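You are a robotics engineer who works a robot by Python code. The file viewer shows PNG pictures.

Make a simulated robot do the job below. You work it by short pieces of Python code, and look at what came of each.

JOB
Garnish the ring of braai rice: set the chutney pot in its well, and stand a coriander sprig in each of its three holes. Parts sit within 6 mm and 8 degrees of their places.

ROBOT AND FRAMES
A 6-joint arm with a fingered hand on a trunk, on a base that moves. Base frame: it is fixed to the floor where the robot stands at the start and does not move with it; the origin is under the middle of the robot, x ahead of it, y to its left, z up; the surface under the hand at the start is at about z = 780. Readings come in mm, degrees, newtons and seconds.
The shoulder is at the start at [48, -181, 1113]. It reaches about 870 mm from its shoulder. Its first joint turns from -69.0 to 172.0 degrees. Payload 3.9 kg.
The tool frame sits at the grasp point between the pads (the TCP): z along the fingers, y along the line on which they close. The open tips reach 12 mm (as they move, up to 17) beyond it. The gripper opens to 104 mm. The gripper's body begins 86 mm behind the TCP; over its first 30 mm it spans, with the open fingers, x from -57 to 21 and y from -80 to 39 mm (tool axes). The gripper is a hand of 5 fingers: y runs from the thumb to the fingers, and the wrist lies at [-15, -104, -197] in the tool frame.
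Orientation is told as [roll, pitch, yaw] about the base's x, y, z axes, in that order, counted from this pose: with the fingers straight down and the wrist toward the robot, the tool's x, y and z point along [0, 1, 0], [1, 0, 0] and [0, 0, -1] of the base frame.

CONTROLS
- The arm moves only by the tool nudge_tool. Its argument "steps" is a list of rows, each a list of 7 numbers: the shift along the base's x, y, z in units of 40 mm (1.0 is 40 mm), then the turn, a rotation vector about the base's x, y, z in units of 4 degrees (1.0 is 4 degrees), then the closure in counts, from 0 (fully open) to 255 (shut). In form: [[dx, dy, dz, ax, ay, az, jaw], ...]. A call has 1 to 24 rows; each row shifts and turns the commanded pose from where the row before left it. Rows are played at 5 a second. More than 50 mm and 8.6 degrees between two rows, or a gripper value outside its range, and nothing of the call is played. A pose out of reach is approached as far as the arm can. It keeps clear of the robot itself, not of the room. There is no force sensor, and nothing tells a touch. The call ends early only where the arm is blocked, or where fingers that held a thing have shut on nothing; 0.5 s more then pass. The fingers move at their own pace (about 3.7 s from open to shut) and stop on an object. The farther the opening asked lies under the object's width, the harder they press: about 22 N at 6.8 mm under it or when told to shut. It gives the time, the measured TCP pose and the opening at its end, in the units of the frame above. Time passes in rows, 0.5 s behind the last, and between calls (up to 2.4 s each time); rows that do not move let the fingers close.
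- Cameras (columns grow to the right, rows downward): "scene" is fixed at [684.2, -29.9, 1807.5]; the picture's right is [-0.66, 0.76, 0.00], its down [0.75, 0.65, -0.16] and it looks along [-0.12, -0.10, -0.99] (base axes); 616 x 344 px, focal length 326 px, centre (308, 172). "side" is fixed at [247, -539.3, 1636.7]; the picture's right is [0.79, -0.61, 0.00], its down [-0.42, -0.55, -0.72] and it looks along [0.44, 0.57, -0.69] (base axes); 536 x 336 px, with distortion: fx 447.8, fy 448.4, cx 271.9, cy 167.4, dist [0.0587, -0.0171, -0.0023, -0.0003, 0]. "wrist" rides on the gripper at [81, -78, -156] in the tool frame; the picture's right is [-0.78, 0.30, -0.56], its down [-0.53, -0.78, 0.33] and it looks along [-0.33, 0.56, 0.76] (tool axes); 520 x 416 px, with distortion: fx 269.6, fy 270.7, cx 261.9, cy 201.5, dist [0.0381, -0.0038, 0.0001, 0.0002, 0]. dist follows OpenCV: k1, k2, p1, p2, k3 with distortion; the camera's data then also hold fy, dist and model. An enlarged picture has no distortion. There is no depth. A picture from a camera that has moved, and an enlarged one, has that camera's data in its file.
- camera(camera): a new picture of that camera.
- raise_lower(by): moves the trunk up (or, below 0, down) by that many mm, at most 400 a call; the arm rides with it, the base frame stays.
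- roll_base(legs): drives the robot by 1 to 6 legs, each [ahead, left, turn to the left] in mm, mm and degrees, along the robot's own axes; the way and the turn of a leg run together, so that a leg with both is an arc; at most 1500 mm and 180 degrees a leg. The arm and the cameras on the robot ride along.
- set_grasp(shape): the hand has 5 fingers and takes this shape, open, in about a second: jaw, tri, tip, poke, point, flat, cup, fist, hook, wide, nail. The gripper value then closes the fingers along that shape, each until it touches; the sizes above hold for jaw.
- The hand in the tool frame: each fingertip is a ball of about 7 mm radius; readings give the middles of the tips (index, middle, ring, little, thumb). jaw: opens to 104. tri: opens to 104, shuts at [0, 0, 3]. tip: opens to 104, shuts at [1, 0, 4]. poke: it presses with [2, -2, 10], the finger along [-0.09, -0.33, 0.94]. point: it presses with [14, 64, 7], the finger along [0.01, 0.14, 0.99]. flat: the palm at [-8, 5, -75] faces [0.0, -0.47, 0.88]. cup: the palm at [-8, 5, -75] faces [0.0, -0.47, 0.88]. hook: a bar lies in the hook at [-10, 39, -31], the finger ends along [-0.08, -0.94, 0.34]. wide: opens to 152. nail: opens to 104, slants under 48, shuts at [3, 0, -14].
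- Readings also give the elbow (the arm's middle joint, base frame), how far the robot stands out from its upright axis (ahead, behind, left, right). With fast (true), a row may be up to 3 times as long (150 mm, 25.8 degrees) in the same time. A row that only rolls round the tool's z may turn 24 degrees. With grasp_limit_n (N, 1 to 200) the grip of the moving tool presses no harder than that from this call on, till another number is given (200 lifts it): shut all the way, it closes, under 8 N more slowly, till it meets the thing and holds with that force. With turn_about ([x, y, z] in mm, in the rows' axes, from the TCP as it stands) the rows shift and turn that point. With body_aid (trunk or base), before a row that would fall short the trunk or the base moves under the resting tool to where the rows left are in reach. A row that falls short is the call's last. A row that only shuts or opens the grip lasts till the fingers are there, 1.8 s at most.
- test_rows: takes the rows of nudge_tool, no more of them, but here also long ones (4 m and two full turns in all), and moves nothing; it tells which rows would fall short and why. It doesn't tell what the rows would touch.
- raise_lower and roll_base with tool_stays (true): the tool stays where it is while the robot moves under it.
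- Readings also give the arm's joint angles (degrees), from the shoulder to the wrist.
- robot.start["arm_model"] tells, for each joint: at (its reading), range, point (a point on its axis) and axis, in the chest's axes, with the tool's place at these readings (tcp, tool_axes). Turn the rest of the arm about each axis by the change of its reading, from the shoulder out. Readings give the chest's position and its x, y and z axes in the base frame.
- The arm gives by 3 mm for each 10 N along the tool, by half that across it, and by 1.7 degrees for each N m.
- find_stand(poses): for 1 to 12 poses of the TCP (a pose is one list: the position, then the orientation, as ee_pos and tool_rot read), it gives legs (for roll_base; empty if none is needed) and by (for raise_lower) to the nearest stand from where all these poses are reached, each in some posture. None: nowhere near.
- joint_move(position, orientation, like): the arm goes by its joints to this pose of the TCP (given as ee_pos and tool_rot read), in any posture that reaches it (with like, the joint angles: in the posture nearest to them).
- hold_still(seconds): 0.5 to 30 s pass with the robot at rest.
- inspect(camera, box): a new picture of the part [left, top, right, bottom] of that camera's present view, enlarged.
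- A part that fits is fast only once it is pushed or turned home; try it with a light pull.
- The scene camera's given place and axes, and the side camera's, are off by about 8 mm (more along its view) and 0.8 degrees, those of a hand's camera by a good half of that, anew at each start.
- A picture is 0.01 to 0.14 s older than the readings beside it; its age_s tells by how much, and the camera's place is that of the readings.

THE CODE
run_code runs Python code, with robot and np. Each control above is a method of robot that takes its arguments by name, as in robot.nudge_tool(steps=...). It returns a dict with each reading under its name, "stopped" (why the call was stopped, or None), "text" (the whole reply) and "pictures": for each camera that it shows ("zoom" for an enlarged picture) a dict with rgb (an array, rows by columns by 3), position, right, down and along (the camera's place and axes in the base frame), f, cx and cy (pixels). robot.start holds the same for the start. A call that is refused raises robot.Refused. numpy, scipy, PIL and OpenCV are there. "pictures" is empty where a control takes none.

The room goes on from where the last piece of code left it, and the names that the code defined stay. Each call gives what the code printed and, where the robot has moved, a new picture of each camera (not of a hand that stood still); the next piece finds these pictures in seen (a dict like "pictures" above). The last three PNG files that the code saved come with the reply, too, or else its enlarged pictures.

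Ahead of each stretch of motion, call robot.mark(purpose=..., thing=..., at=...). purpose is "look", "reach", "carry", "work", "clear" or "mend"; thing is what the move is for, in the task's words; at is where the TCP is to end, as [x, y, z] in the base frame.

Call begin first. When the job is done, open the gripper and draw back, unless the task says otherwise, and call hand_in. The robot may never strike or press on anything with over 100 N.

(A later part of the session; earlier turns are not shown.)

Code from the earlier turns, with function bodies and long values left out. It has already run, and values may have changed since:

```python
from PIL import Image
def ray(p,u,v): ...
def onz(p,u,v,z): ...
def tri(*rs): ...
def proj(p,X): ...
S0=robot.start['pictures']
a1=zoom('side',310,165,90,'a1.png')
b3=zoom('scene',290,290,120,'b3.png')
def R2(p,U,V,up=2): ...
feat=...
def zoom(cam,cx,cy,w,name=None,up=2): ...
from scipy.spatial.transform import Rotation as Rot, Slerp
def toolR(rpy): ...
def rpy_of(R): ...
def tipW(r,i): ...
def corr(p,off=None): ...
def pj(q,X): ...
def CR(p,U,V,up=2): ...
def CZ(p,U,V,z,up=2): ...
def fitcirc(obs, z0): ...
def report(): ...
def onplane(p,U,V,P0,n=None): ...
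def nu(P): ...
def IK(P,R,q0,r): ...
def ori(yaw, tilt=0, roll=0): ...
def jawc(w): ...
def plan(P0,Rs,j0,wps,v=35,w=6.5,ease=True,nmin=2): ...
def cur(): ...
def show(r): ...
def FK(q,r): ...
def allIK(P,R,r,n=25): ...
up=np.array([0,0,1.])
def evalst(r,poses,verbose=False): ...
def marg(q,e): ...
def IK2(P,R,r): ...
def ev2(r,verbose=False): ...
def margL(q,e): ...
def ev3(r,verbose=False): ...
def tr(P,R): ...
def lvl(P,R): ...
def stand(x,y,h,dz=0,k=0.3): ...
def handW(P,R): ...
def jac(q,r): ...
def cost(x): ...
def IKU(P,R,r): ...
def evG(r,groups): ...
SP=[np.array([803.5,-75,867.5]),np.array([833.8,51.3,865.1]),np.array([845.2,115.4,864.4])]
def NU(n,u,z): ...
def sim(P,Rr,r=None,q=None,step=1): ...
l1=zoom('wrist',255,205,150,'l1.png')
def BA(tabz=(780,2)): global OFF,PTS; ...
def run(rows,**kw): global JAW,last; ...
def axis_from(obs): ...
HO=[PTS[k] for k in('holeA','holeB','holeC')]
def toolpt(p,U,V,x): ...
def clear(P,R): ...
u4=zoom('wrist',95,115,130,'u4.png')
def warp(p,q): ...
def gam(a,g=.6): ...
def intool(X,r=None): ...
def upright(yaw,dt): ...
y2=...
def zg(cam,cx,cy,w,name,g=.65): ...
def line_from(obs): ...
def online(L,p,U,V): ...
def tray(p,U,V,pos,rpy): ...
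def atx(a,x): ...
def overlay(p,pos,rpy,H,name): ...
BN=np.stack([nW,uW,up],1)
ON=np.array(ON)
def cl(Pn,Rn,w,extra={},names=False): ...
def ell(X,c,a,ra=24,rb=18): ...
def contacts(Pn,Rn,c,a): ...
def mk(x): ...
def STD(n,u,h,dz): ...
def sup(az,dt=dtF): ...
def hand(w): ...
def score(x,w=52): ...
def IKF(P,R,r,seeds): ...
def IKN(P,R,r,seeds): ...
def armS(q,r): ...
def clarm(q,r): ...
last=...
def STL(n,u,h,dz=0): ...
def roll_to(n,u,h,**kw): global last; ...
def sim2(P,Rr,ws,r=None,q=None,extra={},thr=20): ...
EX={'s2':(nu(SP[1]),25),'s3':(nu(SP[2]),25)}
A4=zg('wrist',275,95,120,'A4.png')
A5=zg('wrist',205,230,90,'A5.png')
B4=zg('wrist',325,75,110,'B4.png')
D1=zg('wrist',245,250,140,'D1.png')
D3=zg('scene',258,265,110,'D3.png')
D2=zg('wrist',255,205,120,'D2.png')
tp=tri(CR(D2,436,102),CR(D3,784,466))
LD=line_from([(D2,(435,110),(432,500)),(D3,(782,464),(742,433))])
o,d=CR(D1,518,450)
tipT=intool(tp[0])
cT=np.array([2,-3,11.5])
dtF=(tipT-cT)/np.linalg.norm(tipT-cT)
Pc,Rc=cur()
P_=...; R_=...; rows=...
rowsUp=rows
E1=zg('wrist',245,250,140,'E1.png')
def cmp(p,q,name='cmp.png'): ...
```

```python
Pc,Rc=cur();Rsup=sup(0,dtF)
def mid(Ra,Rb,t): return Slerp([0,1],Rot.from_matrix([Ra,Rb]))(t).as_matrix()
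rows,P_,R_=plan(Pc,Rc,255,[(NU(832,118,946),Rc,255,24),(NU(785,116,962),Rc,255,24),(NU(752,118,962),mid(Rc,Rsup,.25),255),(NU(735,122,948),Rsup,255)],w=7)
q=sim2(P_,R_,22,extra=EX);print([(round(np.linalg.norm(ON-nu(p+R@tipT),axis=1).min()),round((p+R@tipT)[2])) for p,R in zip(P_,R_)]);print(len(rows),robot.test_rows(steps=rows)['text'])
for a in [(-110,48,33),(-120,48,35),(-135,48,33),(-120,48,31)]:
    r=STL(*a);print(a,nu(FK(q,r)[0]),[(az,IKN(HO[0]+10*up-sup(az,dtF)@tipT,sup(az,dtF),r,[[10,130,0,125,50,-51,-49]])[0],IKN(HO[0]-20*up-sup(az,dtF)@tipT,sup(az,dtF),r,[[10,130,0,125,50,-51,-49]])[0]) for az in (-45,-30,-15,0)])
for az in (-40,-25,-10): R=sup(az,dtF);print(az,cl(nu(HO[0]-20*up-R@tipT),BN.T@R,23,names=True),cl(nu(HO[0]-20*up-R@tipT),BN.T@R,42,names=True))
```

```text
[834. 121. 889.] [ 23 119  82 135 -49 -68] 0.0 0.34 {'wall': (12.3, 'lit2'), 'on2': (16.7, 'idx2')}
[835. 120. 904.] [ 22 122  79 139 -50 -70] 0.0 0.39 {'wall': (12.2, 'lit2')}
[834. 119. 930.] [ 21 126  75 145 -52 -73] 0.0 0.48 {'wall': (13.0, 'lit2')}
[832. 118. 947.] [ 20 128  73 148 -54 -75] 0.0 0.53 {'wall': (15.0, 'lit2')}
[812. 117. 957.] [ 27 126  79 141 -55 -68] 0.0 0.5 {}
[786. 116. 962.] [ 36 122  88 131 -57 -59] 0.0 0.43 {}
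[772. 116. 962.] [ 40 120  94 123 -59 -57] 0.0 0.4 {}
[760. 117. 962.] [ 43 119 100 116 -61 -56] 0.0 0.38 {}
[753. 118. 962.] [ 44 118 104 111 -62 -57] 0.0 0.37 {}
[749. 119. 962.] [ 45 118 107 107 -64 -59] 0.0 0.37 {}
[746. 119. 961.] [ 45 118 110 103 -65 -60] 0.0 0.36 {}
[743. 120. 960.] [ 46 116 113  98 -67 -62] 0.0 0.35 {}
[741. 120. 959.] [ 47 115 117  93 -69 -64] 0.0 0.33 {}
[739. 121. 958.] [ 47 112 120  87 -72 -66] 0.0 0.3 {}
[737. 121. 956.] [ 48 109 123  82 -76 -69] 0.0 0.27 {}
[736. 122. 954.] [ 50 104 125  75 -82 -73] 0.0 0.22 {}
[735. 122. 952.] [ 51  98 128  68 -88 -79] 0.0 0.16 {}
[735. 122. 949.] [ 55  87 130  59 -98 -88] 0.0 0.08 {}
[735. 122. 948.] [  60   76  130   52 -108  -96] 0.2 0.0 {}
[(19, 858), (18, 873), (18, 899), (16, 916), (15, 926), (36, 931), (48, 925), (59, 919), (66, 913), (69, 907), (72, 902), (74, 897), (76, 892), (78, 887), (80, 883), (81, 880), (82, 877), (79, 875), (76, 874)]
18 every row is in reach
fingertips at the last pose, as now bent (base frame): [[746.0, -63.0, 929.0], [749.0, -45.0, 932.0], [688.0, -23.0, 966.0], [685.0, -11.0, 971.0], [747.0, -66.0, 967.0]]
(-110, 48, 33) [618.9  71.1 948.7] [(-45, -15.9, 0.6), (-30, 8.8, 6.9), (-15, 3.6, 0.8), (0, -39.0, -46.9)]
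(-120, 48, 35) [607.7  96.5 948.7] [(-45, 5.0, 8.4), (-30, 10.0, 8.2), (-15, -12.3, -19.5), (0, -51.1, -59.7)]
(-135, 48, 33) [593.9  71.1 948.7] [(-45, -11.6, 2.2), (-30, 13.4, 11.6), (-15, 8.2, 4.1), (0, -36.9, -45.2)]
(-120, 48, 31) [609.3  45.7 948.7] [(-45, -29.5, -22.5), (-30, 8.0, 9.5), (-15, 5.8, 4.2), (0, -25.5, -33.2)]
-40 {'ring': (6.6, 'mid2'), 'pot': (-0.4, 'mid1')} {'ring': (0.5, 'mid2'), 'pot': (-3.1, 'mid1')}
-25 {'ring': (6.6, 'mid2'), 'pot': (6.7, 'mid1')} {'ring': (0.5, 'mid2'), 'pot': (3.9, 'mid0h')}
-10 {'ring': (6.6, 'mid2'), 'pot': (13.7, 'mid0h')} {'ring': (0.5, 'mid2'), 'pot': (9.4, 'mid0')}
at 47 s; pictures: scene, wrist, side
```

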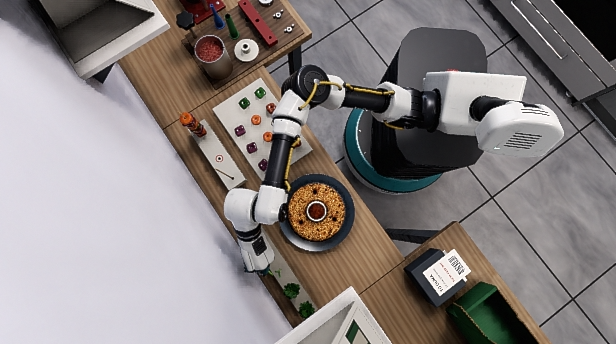

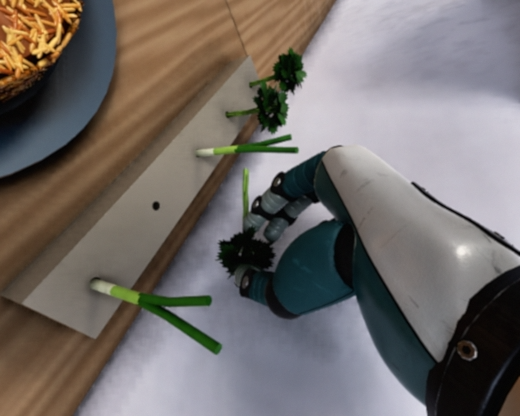

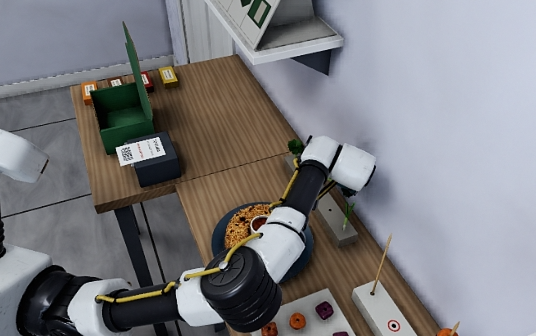

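```python
Rsup=sup(-17,dtF)
rows,P_,R_=plan(Pc,Rc,255,[(NU(832,118,946),Rc,255,24),(NU(785,116,962),Rc,255,24),(NU(756,118,963),mid(Rc,Rsup,.25),255),(NU(745,125,952),Rsup,255)],w=7)
q=sim2(P_[-8:],R_[-8:],22,q=np.array([45,118,0,107,107,-64,-59]),extra=EX);t=robot.test_rows(steps=rows)['text'];print(len(rows),t)
for a in [(-150,48,33),(-150,48,31),(-165,48,33),(-165,48,35)]:
    r=STL(*a);print(a,nu(FK(q,r)[0]),[(az,IKN(HO[0]+10*up-sup(az,dtF)@tipT,sup(az,dtF),r,[[10,130,0,125,50,-51,-49]])[0],IKN(HO[0]-20*up-sup(az,dtF)@tipT,sup(az,dtF),r,[[10,130,0,125,50,-51,-49]])[0]) for az in (-25,-17,-10)])
if t.startswith('every'):
    run(rows)
    F1=zg('wrist',250,225,150,'F1.png')
    u_,v_=proj(corr(dict(S0['side'],cam='side')),cur()[0]-35*up)[0];F2=zg('side',u_,v_,100,'F2.png')
    u_,v_=proj(corr(dict(S0['scene'],cam='scene')),cur()[0]-35*up)[0];F3=zg('scene',u_,v_,103,'F3.png')
```

```text
[751. 121. 962.] [ 37 127 108 106 -61 -56] 0.0 0.47 {}
[749. 122. 961.] [ 36 128 111 102 -61 -56] 0.0 0.48 {}
[748. 123. 960.] [ 35 129 114  96 -62 -56] 0.0 0.48 {}
[747. 124. 959.] [ 34 129 117  91 -64 -56] 0.0 0.48 {}
[746. 124. 957.] [ 33 129 120  85 -66 -56] 0.0 0.48 {}
[745. 125. 955.] [ 32 128 122  79 -69 -56] 0.0 0.47 {}
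[745. 125. 953.] [ 30 126 125  73 -72 -57] 0.0 0.45 {}
[745. 125. 952.] [ 30 126 126  70 -74 -58] 0.0 0.44 {}
17 every row is in reach
fingertips at the last pose, as now bent (base frame): [[756.0, -63.0, 933.0], [763.0, -46.0, 936.0], [711.0, -8.0, 970.0], [712.0, 4.0, 975.0], [755.0, -66.0, 971.0]]
(-150, 48, 33) [589.1  73.3 952.6] [(-25, 14.1, 12.5), (-17, 11.5, 10.1), (-10, -1.5, -16.2)]
(-150, 48, 31) [589.5  47.5 952.6] [(-25, 14.7, 13.1), (-17, 12.0, 10.4), (-10, 10.4, 7.2)]
(-165, 48, 33) [574.1  73.3 952.6] [(-25, 17.0, 15.4), (-17, 14.4, 13.0), (-10, 3.7, -14.0)]
(-165, 48, 35) [572.7  99.1 952.6] [(-25, 16.5, 15.0), (-17, 10.2, -1.8), (-10, -19.7, -28.0)]
{'stopped': None, 'clock': 51.8, 'ee_pos': [755.2, -59.2, 951.2], 'tool_rot': [-75.7, 70.6, 73.3], 'opening': 22.1, 'fingertips': [[9.1, 17.2, 5.7], [-9.1, 19.4, 3.1], [-25.0, -6.0, -62.0], [-37.3, -7.0, -68.2], [0.5, -20.5, 2.0]], 'joint angles': [30.1, 126.1, 0.0, 126.4, 69.8, -74.1, -57.2], 'elbow': [397.5, -238.6, 1099.3], 'chest position': [93.6, 88.4, 914.2], 'robot x, y, heading': [26.9, 42.3, 36.9]}
at 52 s; pictures: scene, wrist, side, F1.png, F2.png, F3.png
```

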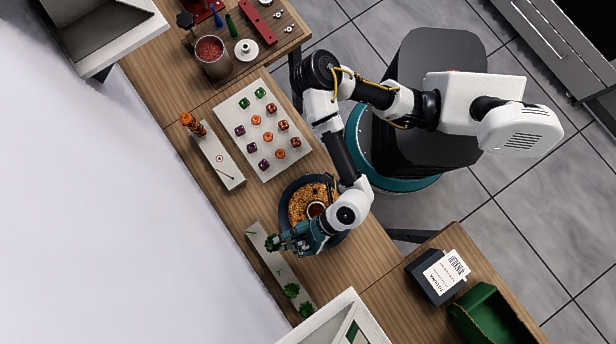

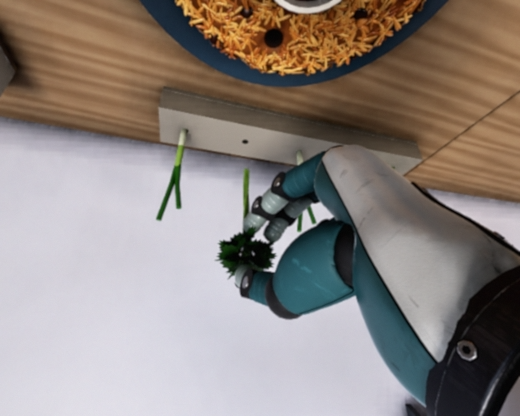

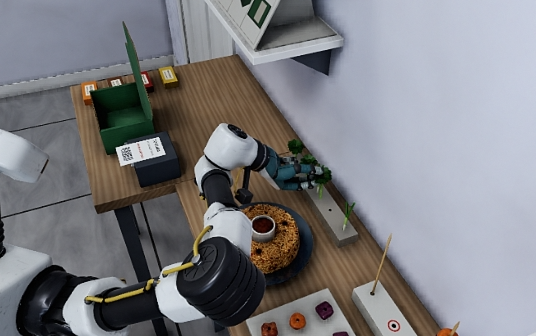

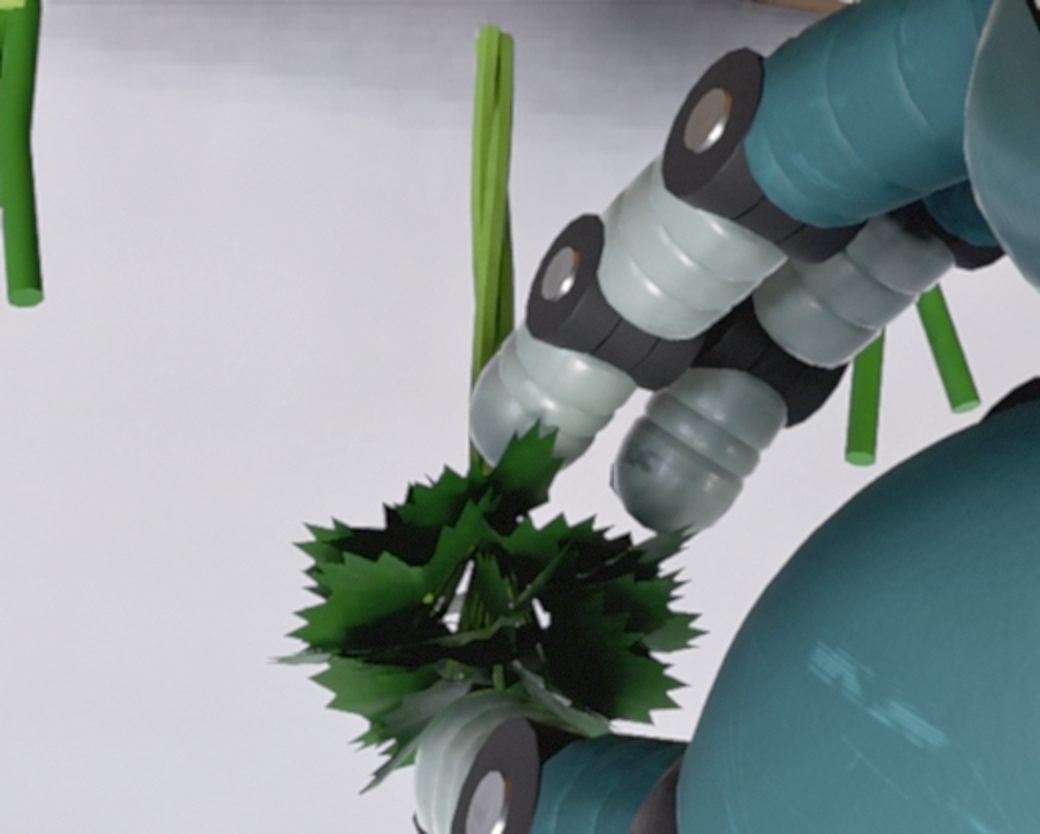

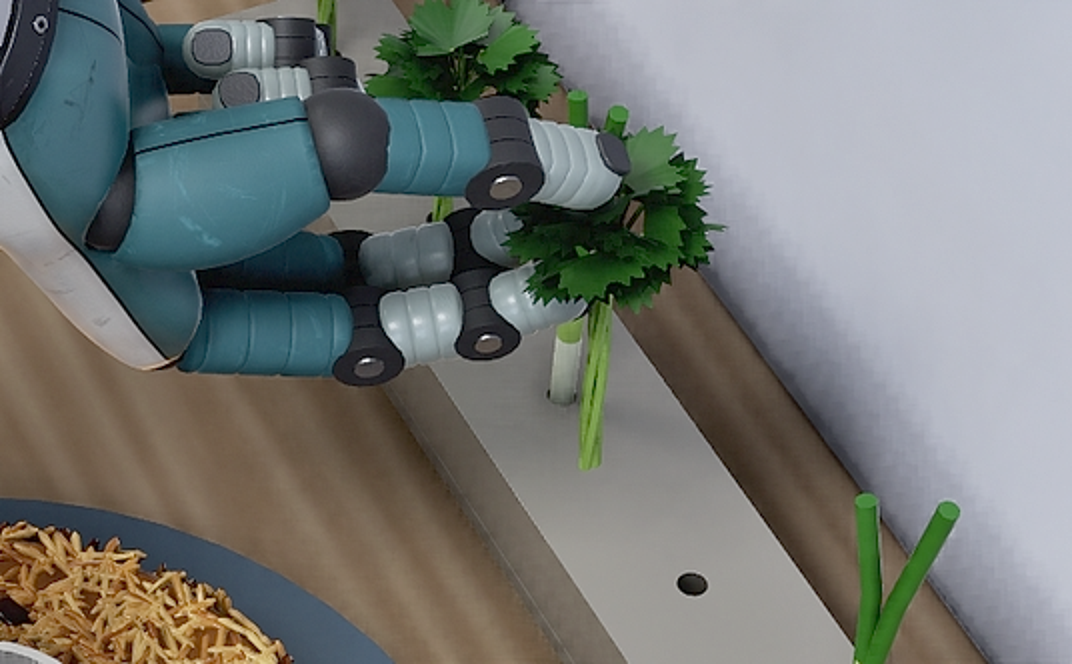

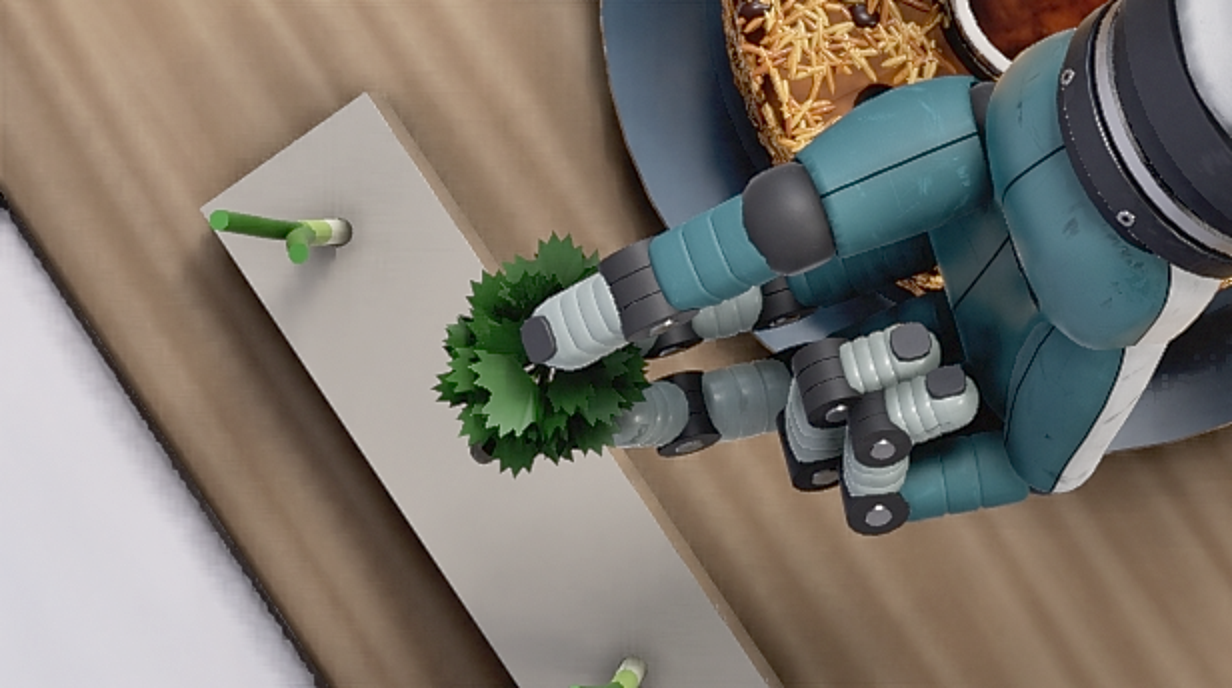

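```python
tp=tri(CR(F1,494,33),CR(F2,590,465));print(tp,intool(tp[0]))
cc=tri(CR(F1,497,625),CR(F2,614,228),CR(F3,545,357));print(cc,intool(cc[0]))
LD=line_from([(F1,(494,40),(492,350)),(F2,(590,460),(601,310))]);print(nu(LD[1]).round(3).tolist(),(cur()[1].T@LD[1]).round(3).tolist())
tipT=intool(tp[0]);d1_=cur()[1].T@LD[1];d1_*=np.sign(d1_[1]);d2_=tipT-intool(cc[0]);print(np.linalg.norm(d2_));d2_/=np.linalg.norm(d2_);dtF=d1_+d2_;dtF/=np.linalg.norm(dtF);print(d1_.round(3).tolist(),d2_.round(3).tolist())
robot.mark(purpose='carry',thing='first coriander sprig',at=[574,-73,888])
roll_to(-155,48,31.5)
print(nu(cur()[0]+cur()[1]@tipT),nu(HO[0]))
print([(az,IKN(HO[0]+10*up-sup(az,dtF)@tipT,sup(az,dtF),last,[[10,130,0,125,50,-51,-49]])[0],IKN(HO[0]-20*up-sup(az,dtF)@tipT,sup(az,dtF),last,[[10,130,0,125,50,-51,-49]])[0]) for az in (-25,-17,-10)])
G1_=zg('wrist',250,225,150,'G1.png')
```

```text
(array([768.4, -67.1, 873.9]), [0.9, 0.9]) [24.6 71.6 21.7]
(array([764.2, -67.5, 951.8]), [2.6, 2.4, 0.3]) [ 2.  -2.3 11.9]
sv [1.3, 0.55]
[-0.047, -0.006, 0.999] [-0.302, -0.945, -0.126]
77.98152594990064
[0.302, 0.945, 0.126] [0.29, 0.949, 0.125]
{'stopped': None, 'clock': 53.8, 'ee_pos': [577.4, -85.1, 952.8], 'tool_rot': [-75.7, 70.5, 67.8], 'opening': 23.8, 'fingertips': [[9.1, 17.2, 5.7], [-9.1, 19.4, 3.1], [-25.0, -6.0, -62.0], [-37.4, -5.7, -68.1], [0.5, -20.5, 2.0]], 'joint angles': [30.0, 126.4, 0.0, 126.3, 70.0, -73.8, -57.1], 'elbow': [204.6, -231.3, 1097.5], 'chest position': [-65.6, 126.1, 915.3], 'robot x, y, heading': [-145.4, 84.4, 31.3]}
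base [-161.4   47.     0. ]
[595.2  50.4 875.5] [584.9  64.  833.1]
[(-25, 17.5, 15.7), (-17, 14.9, 13.1), (-10, 13.4, 4.7)]
at 54 s; pictures: scene, wrist, side, G1.png
```

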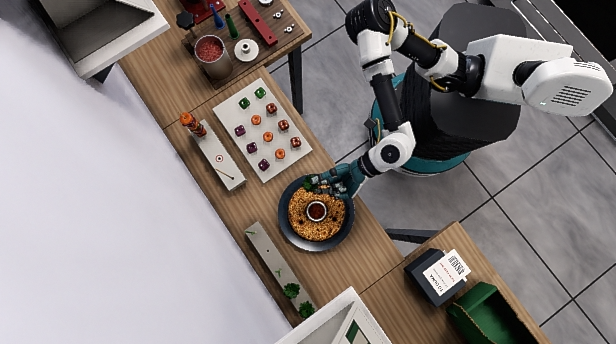

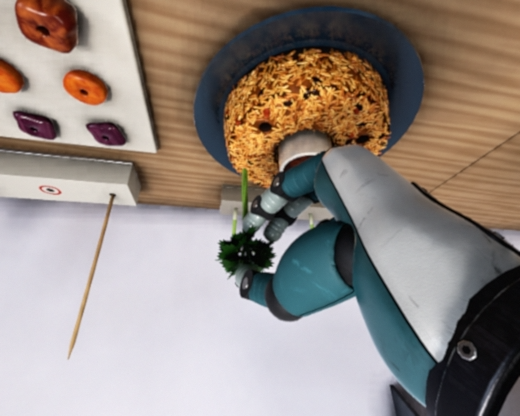

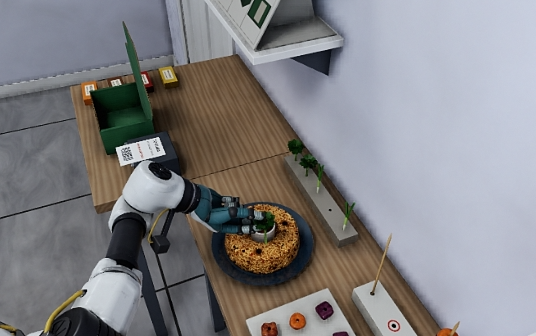

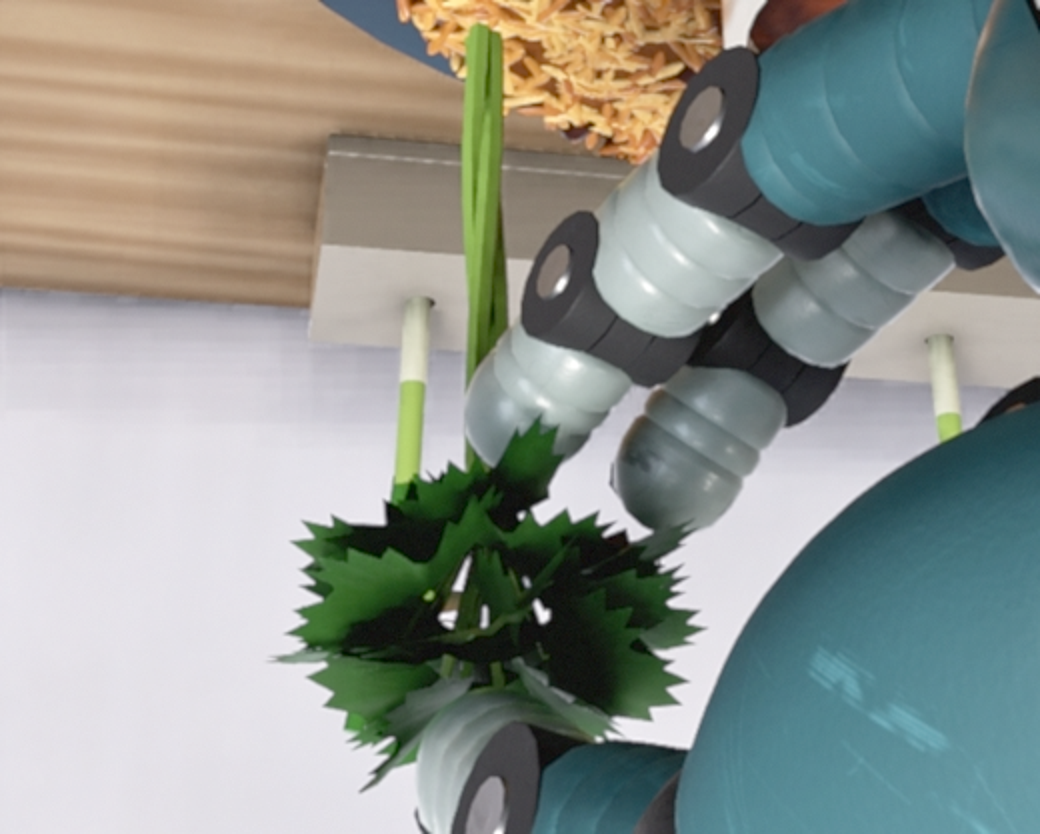

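```python
def look(cam,X,w,name,g=.7):
    p=dict(robot.camera(camera=cam)['pictures'][cam],cam=cam);u_,v_=proj(corr(p),X)[0];return zg(cam,u_,v_,w,name,g)
tipT=tipT+[.9,.5,.5]
RA=sup(-15,dtF);PA=HO[0]+7*up-RA@tipT
rows,P_,R_=plan(*cur(),255,[(PA,RA,255)],v=15);run(rows);print(PA,cur()[0]+cur()[1]@tipT-HO[0])
H1=look('wrist',HO[0]+25*up,110,'H1.png');H2=look('side',HO[0]+30*up,90,'H2.png');H3=look('scene',HO[0]+30*up,103,'H3.png')
```

```text
{'stopped': None, 'clock': 55.0, 'ee_pos': [572.9, -71.4, 918.3], 'tool_rot': [-67.3, 71.4, 83.8], 'opening': 23.8, 'fingertips': [[9.1, 17.2, 5.7], [-9.1, 19.4, 3.1], [-25.0, -6.0, -62.0], [-37.4, -5.7, -68.1], [0.5, -20.5, 2.0]], 'joint angles': [32.4, 116.2, 0.0, 130.3, 65.6, -76.6, -64.0], 'elbow': [218.2, -259.8, 1050.8], 'chest position': [-65.6, 126.0, 915.3], 'robot x, y, heading': [-145.3, 84.4, 31.3]}
[573.5 -70.2 918.8] [-0.5 -1.5  6.6]
at 55 s; pictures: scene, wrist, side, H1.png, H2.png, H3.png
```

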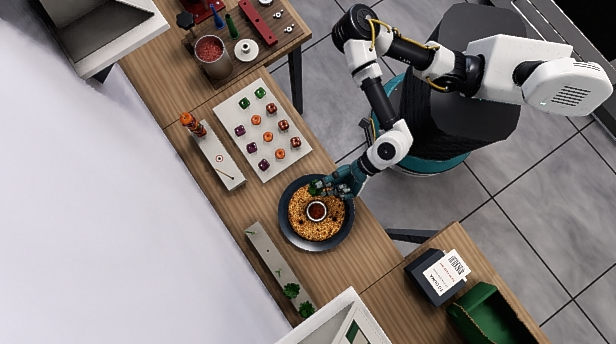

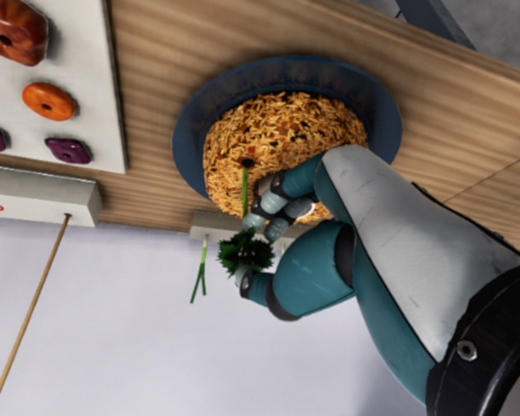

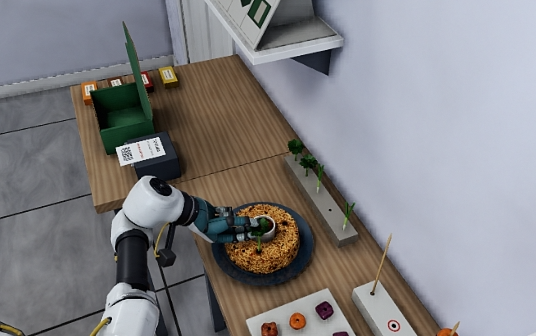

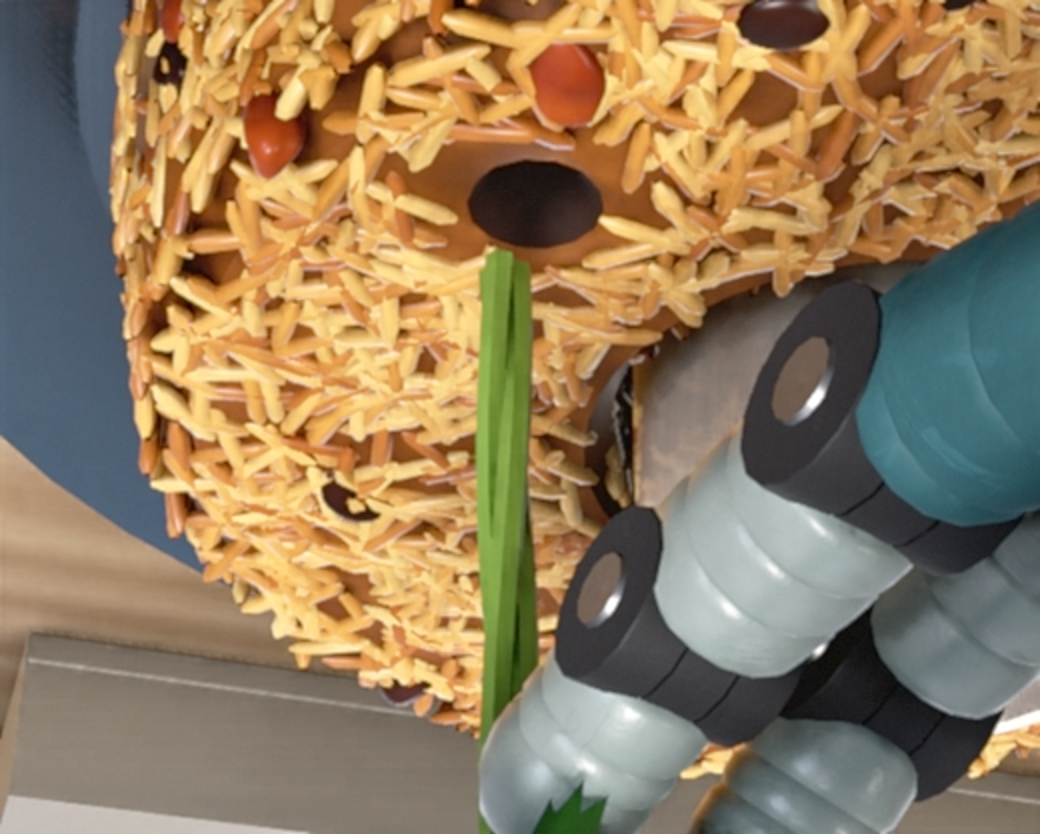

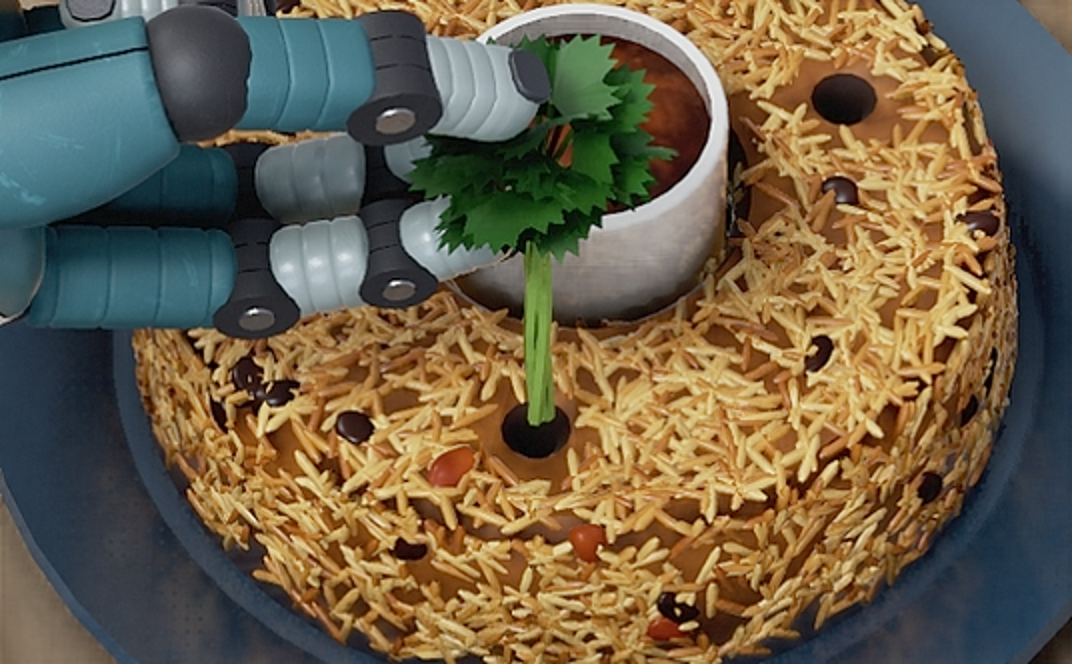

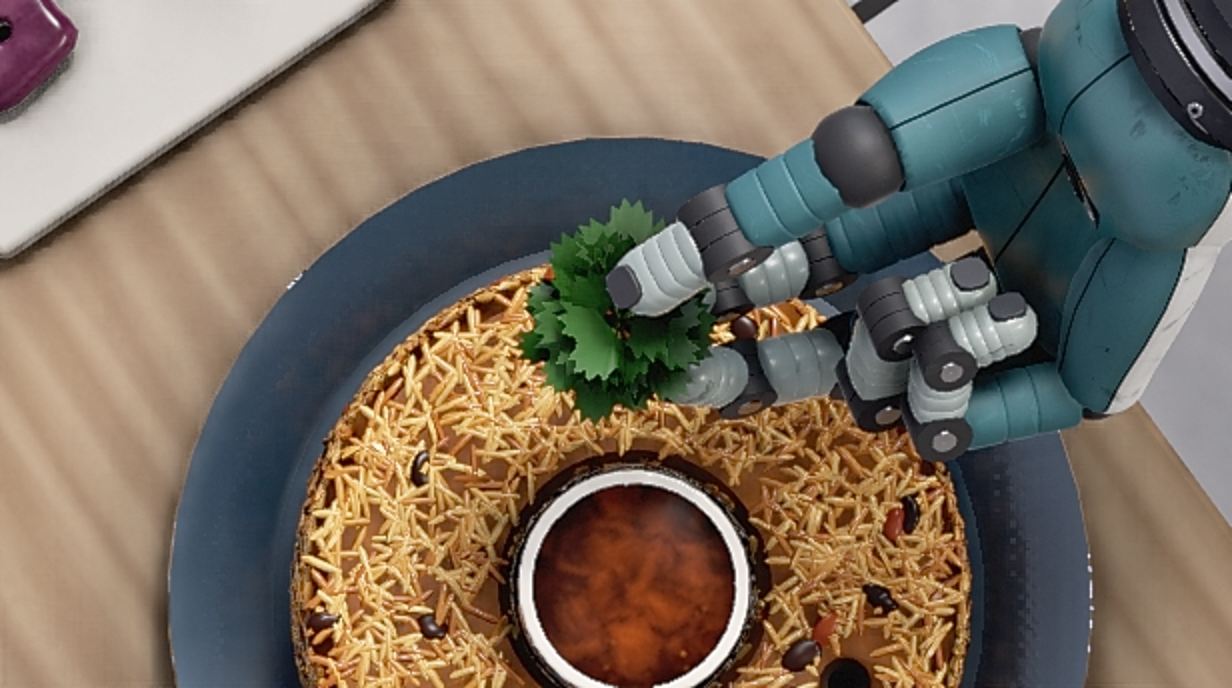

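```python
def rel(pw,tw,hw,ps,ts,hs):
    t=tri(CR(pw,*tw),CR(ps,*ts));h=tri(CR(pw,*hw),CR(ps,*hs));print('tip',t,'hole',h,'rel',t[0]-h[0]);return t[0]-h[0]
e=rel(H1,(505,260),(536,204),H2,(541,419),(536,431))
LD=line_from([(H1,(505,270),(510,660)),(H2,(541,415),(537,260))]);print(LD[1].round(3).tolist())
Pc,Rc=cur()
rows=[[*map(float,np.r_[-e[:2],-2]/40),0,0,0,255]]+[[0,0,float(-(e[2]-2+17)/3/40),0,0,0,255]]*3
run(rows);print(cur()[0]-Pc+e)
I1=look('wrist',HO[0]+25*up,130,'I1.png');I2=look('side',HO[0]+30*up,90,'I2.png')
```

```text
tip (array([582.7, -80.4, 840.2]), [0.6, 0.6]) hole (array([583.6, -77.5, 832.6]), [0.6, 0.6]) rel [-0.9 -2.9  7.6]
sv [1.27, 0.62]
[0.008, 0.026, 1.0]
{'stopped': None, 'clock': 56.2, 'ee_pos': [574.7, -68.4, 894.2], 'tool_rot': [-67.3, 71.4, 83.7], 'opening': 23.8, 'fingertips': [[9.1, 17.2, 5.7], [-9.1, 19.4, 3.1], [-25.0, -6.0, -62.0], [-37.4, -5.7, -68.1], [0.5, -20.5, 2.0]], 'joint angles': [29.9, 112.3, 0.0, 131.6, 60.8, -78.4, -62.3], 'elbow': [231.1, -263.1, 1026.8], 'chest position': [-65.6, 125.9, 915.3], 'robot x, y, heading': [-145.3, 84.4, 31.3]}
[  0.9   0.1 -16.5]
at 56 s; pictures: scene, wrist, side, I1.png, I2.png
```

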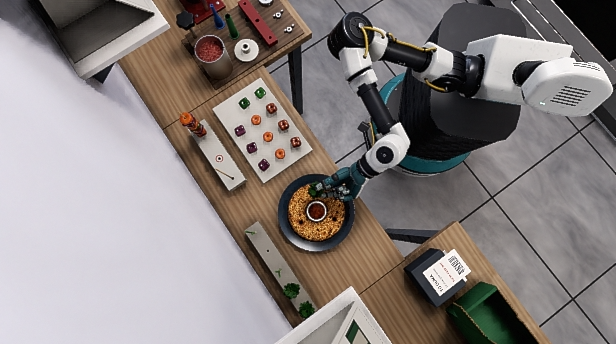

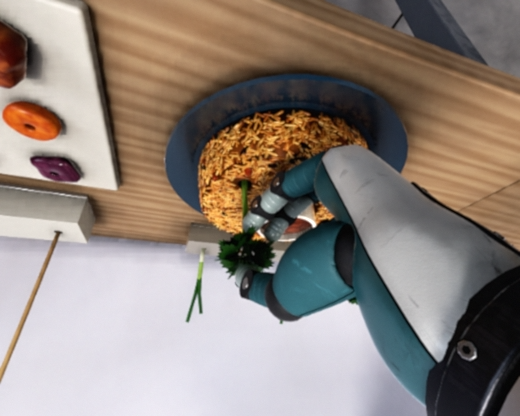

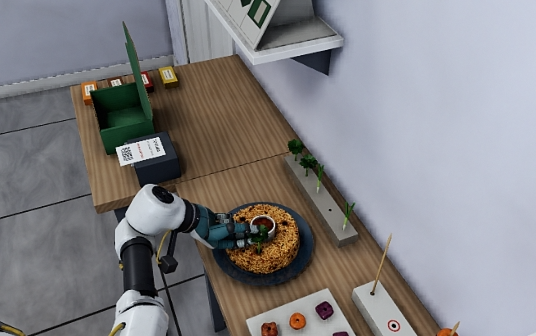

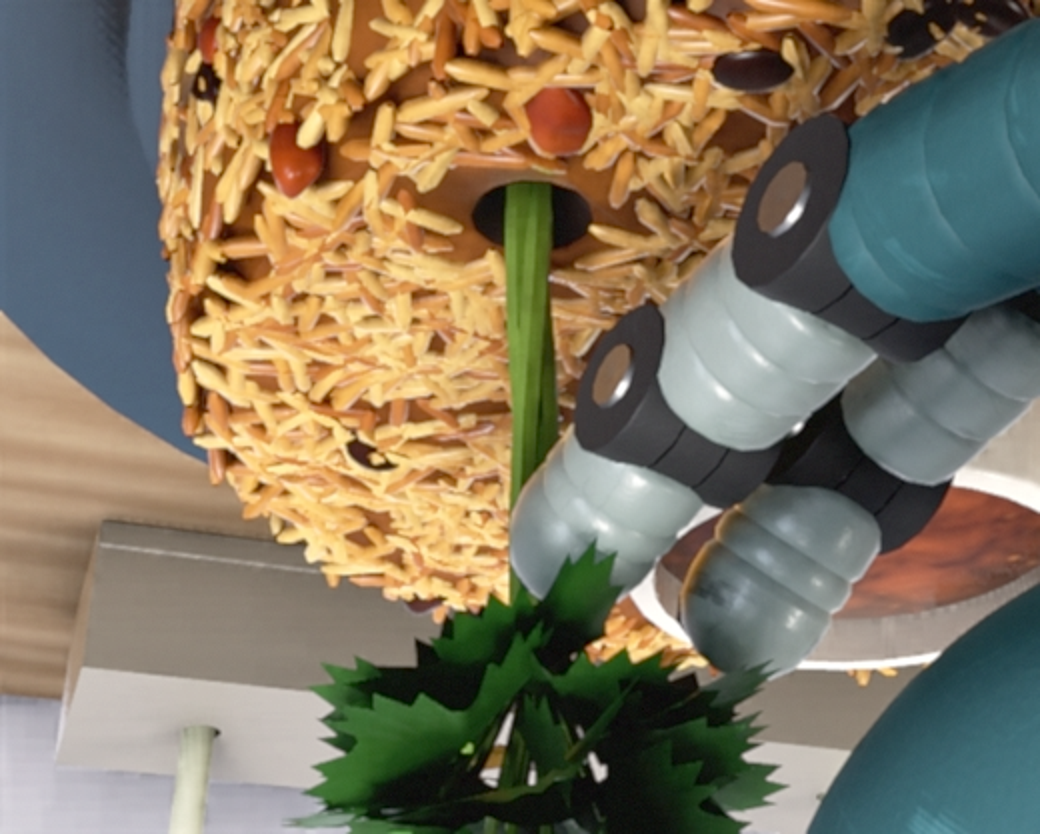

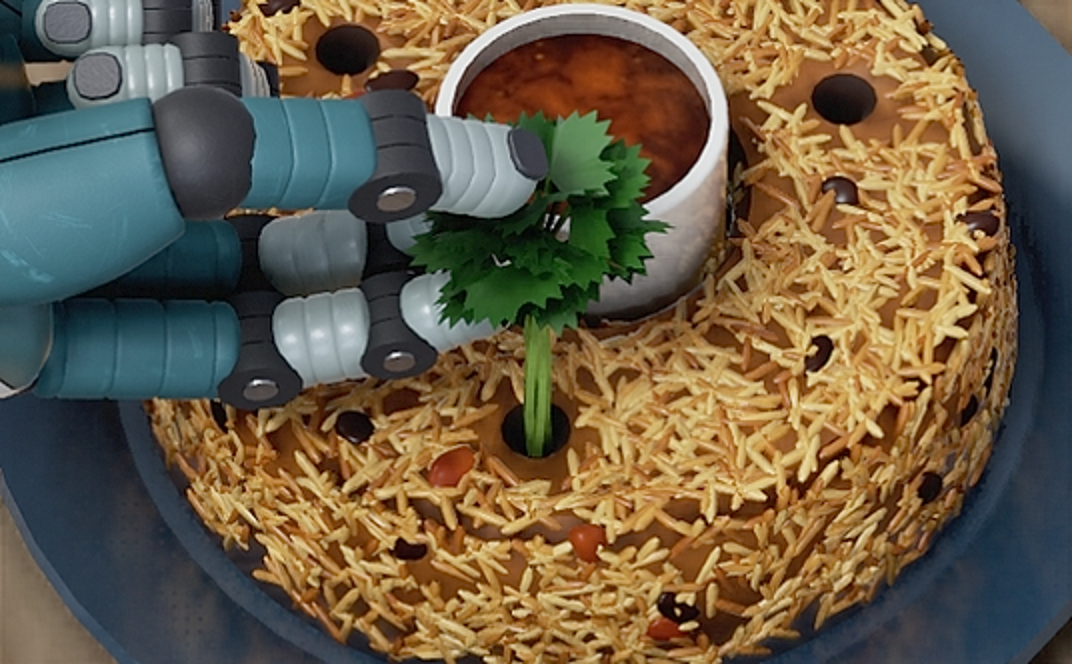

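```python
run([[0,0,-3.5/40,0,0,0,255],[0,0,0,0,0,0,150]])
J1=look('wrist',HO[0]+45*up,150,'J1.png');J2=look('side',HO[0]+30*up,90,'J2.png');J3=look('scene',HO[0]+30*up,103,'J3.png')
```

```text
{'stopped': None, 'clock': 57.8, 'ee_pos': [574.2, -68.1, 890.2], 'tool_rot': [-67.2, 71.4, 83.7], 'opening': 44.1, 'fingertips': [[7.7, 29.0, 4.0], [-8.1, 28.4, 3.5], [-24.6, -6.4, -55.5], [-36.3, -7.6, -62.4], [0.2, -29.6, 2.2]], 'joint angles': [29.6, 111.3, 0.0, 131.8, 59.9, -79.0, -62.3], 'elbow': [231.7, -260.8, 1019.3], 'chest position': [-65.7, 126.0, 915.3], 'robot x, y, heading': [-145.3, 84.4, 31.3]}
at 58 s; pictures: scene, wrist, side, J1.png, J2.png, J3.png
```

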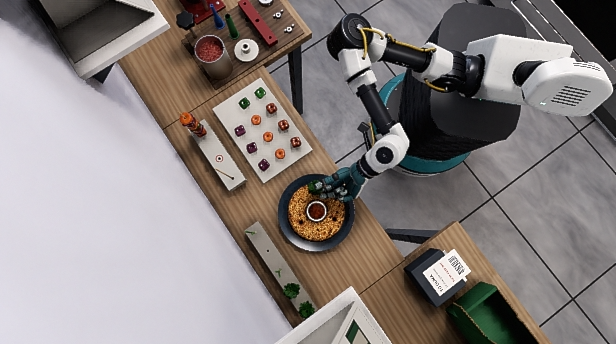

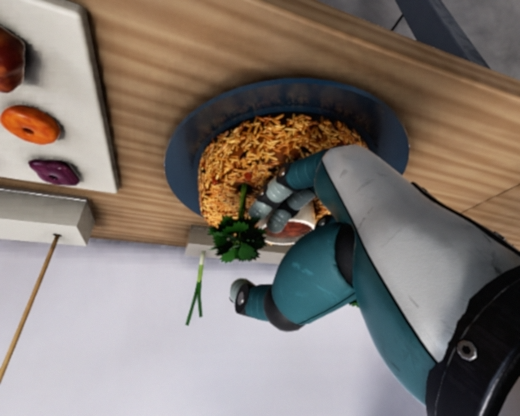

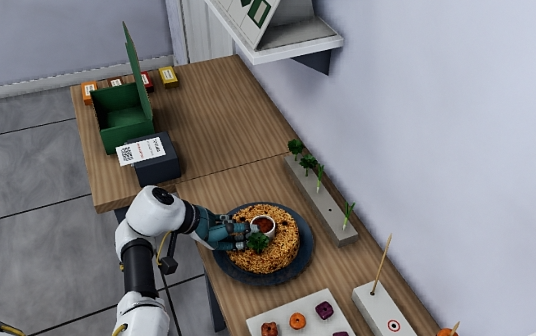

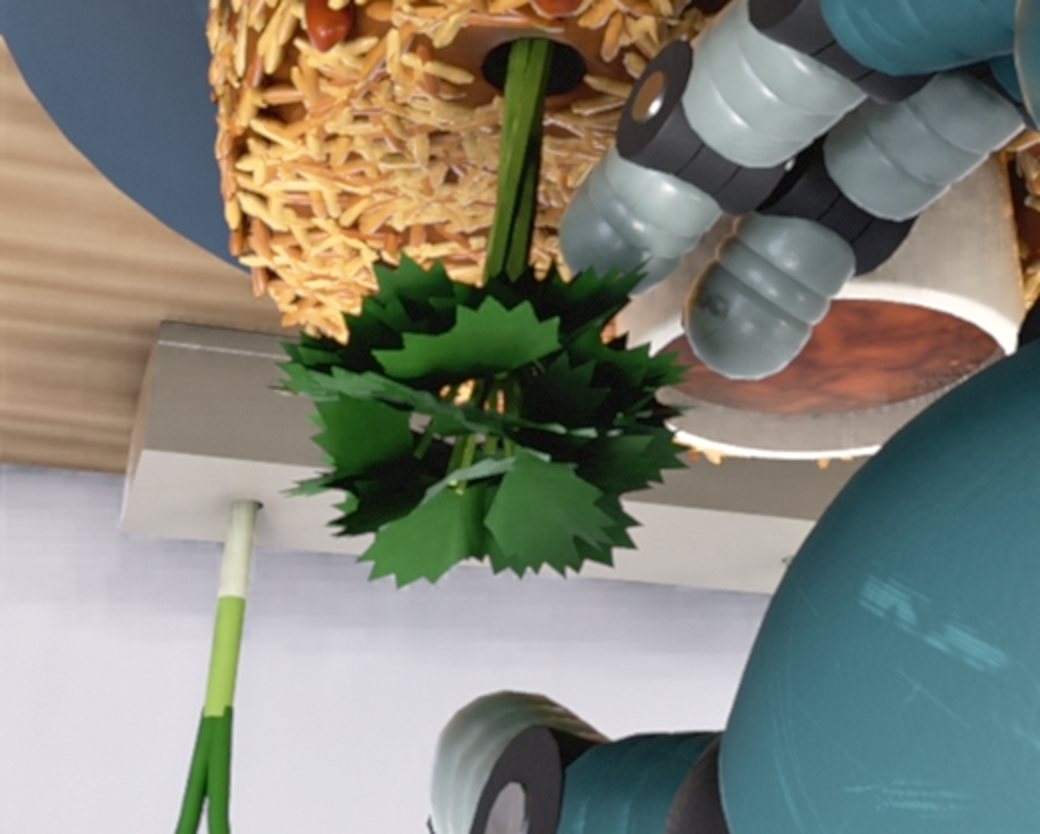

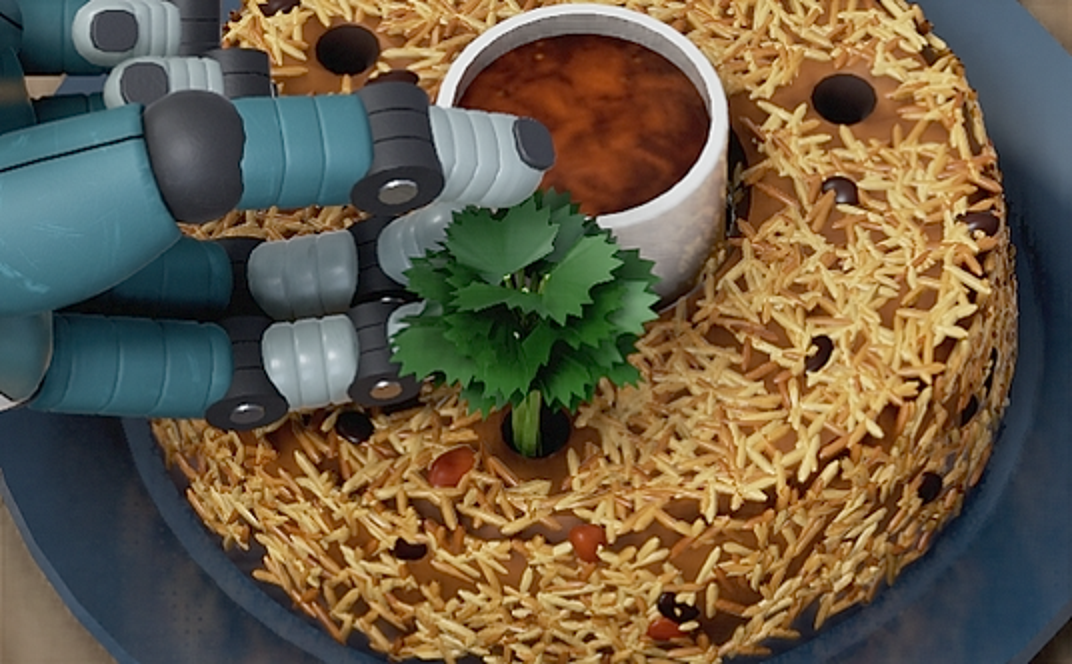

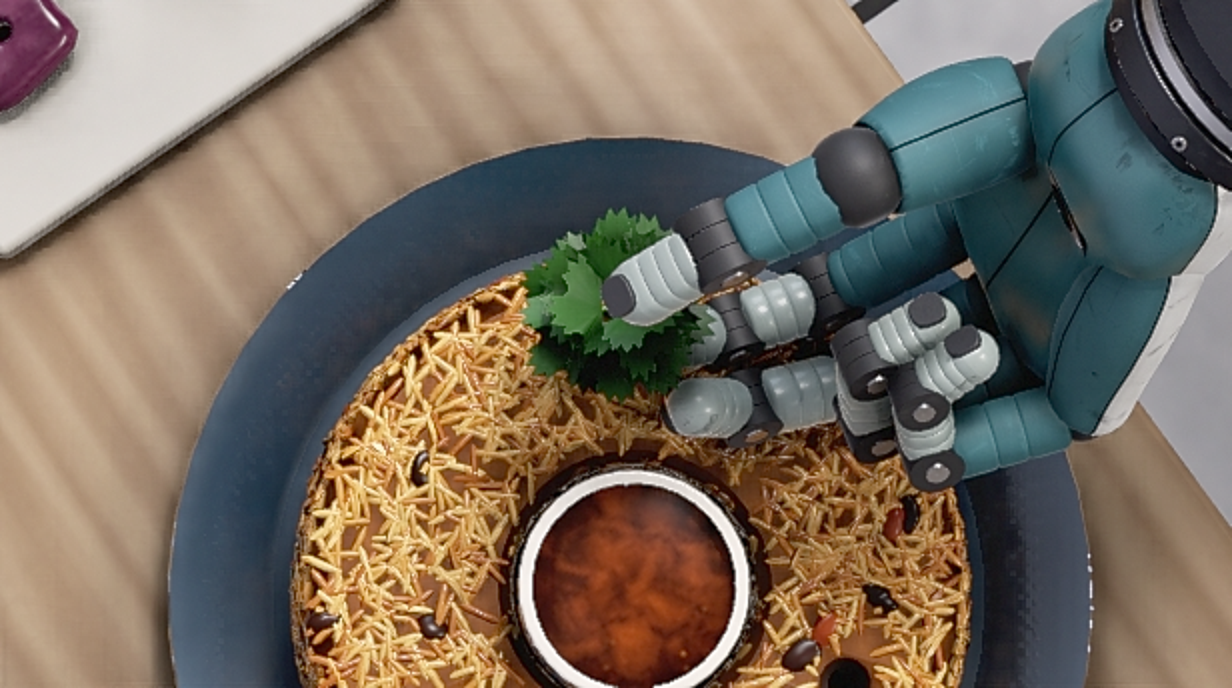

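```python
cc=tri(CR(J1,485,420),CR(J2,527,303),CR(J3,617,302));print(cc,cc[0]-HO[0])
LD=line_from([(J1,(527,70),(506,265)),(J2,(526,440),(527,303))]);print(LD[1].round(3).tolist())
feat['r2'].append((A4,228,575));feat['r3'].append((A4,420,313));feat['rackc3'].append((A4,414,48));feat['r1'].append((A5,131,181));feat['holeA'].append((H1,536,204));feat['onion1'].append((G1_,420,302));feat['rackc1'].append((G1_,316,245))
BA();report();HO=[PTS[k] for k in('holeA','holeB','holeC')]
s2c=tri(CR(a1,516,288),CR(b3,633,353),CR(A4,640,510),CR(u4,500,450),CR(l1,413,327));s3c=tri(CR(a1,368,113),CR(b3,787,552),CR(A4,785,195),CR(l1,153,277));print(s2c,s3c,nu(s2c[0]),nu(s3c[0]))
SP[1],SP[2]=s2c[0],s3c[0]
dt2=np.array([0.05,.966,.26]);cT2=np.array([0,0,7.])
crA=(nu(HO[0]+47*up),26)
for nm,X,azs,ex in (('B',HO[1]+58*up,(-90,-80,-70,-60,-50),{'A':crA}),('C',HO[2]+58*up,(-75,-60,-45,-30,0),{'A':crA,'B':(nu(HO[1]+47*up),26)}),('s3',SP[2],(-45,-30,-15,0),{'s2':(nu(SP[1]),25)}),('s2',SP[1],(-60,-45,-30,-15,0),{})):
    for az in azs: R=sup(az,dt2);print(nm,az,{k:v for k,v in cl(nu(X-R@cT2),BN.T@R,44,ex,True).items() if v[0]<20})
```

```text
(array([577.5, -83.1, 881. ]), [1.0, 0.5, 0.9]) [-5.7 -4.7 47.9]
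sv [1.25, 0.65]
[-0.035, -0.07, 0.997]
cost 92.7 outliers ['holeC', 'skewtip']
{'scene': array([ 3.13, -5.08,  3.54,  0.55,  0.35, -0.03]), 'side': array([  6.94,   2.25, -13.45,   0.13,   0.16,  -0.93]), 'wrist': array([ 4.77, -0.47, -2.41, -0.47, -0.46,  0.3 ])}
table 779.7874058154797 rack 810.4740828418308 ring 832.9617588431693
pot rim (array([ 776.3, -232.7,   28. ,  844.5]), np.float64(1.0213196420804067))
pot foot (array([ 777.8, -231.3,   27.8,  780.8]), np.float64(0.374718389466107))
holes [[583.5 -77.9 833. ]
 [678.4 -50.3 832.9]
 [606.9  17.9 832.9]] centre [622.9 -36.8 832.9] [57.  57.1 57. ]
well bottom (array([622. , -36.7,  30.4, 787.8]), np.float64(0.18174917267921487))
ring outer (array([623.4, -36.8,  86.1, 809.8]), np.float64(0.1895515687912308))
plate (array([622.3, -37.8, 118.2, 798.8]), np.float64(0.5012444882327003))
hole dia 12.311251849097344
s1 [805.5 -69.7 810.5]
s2 [836.2  56.1 810.5]
s3 [851.2 118.9 810.5]
crowns (array([805.2, -73.6, 867.2]), [0.3, 0.3]) (array([835.4,  53.4, 864.8]), [0.0, 0.0]) (array([846.7, 117.8, 864.1]), [0.0, 0.0])
wall [[ 811.6 -338.7  779.8]
 [ 867.7 -116.5  779.8]
 [ 923.9  116.1  779.8]
 [ 947.3  218.6  779.8]
 [ 808.8 -343.   779.8]]
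(array([835.1,  54. , 864.3]), [0.7, 0.7, 0.5, 2.4, 1.7]) (array([846.7, 118.3, 864. ]), [0.5, 0.5, 0.3, 0.8]) [797.7 253.  864.3] [793.4 318.2 864. ]
B -90 {'ring': (8.3, 'mid2'), 'pot': (17.1, 'idx0')}
B -80 {'ring': (8.0, 'mid2'), 'pot': (15.2, 'idx0')}
B -70 {'ring': (8.0, 'mid2'), 'pot': (12.3, 'idx0h')}
B -60 {'ring': (8.0, 'mid2'), 'pot': (7.7, 'idx1')}
B -50 {'ring': (8.0, 'mid2'), 'pot': (2.2, 'idx1h')}
C -75 {'ring': (11.8, 'mid1h')}
C -60 {'ring': (11.9, 'mid1')}
C -45 {'ring': (11.9, 'mid1')}
C -30 {'ring': (11.9, 'mid1')}
C 0 {'ring': (10.7, 'mid1h')}
s3 -45 {'rack': (9.4, 'mid1')}
s3 -30 {'rack': (9.3, 'mid1h')}
s3 -15 {'rack': (9.4, 'mid1')}
s3 0 {'rack': (9.8, 'mid1')}
s2 -60 {'rack': (5.9, 'mid2')}
s2 -45 {'rack': (6.7, 'mid2')}
s2 -30 {'rack': (8.1, 'mid1h')}
s2 -15 {'rack': (9.7, 'mid1')}
s2 0 {'rack': (9.7, 'mid1')}
at 58 s; pictures: none, as the robot has not moved
```

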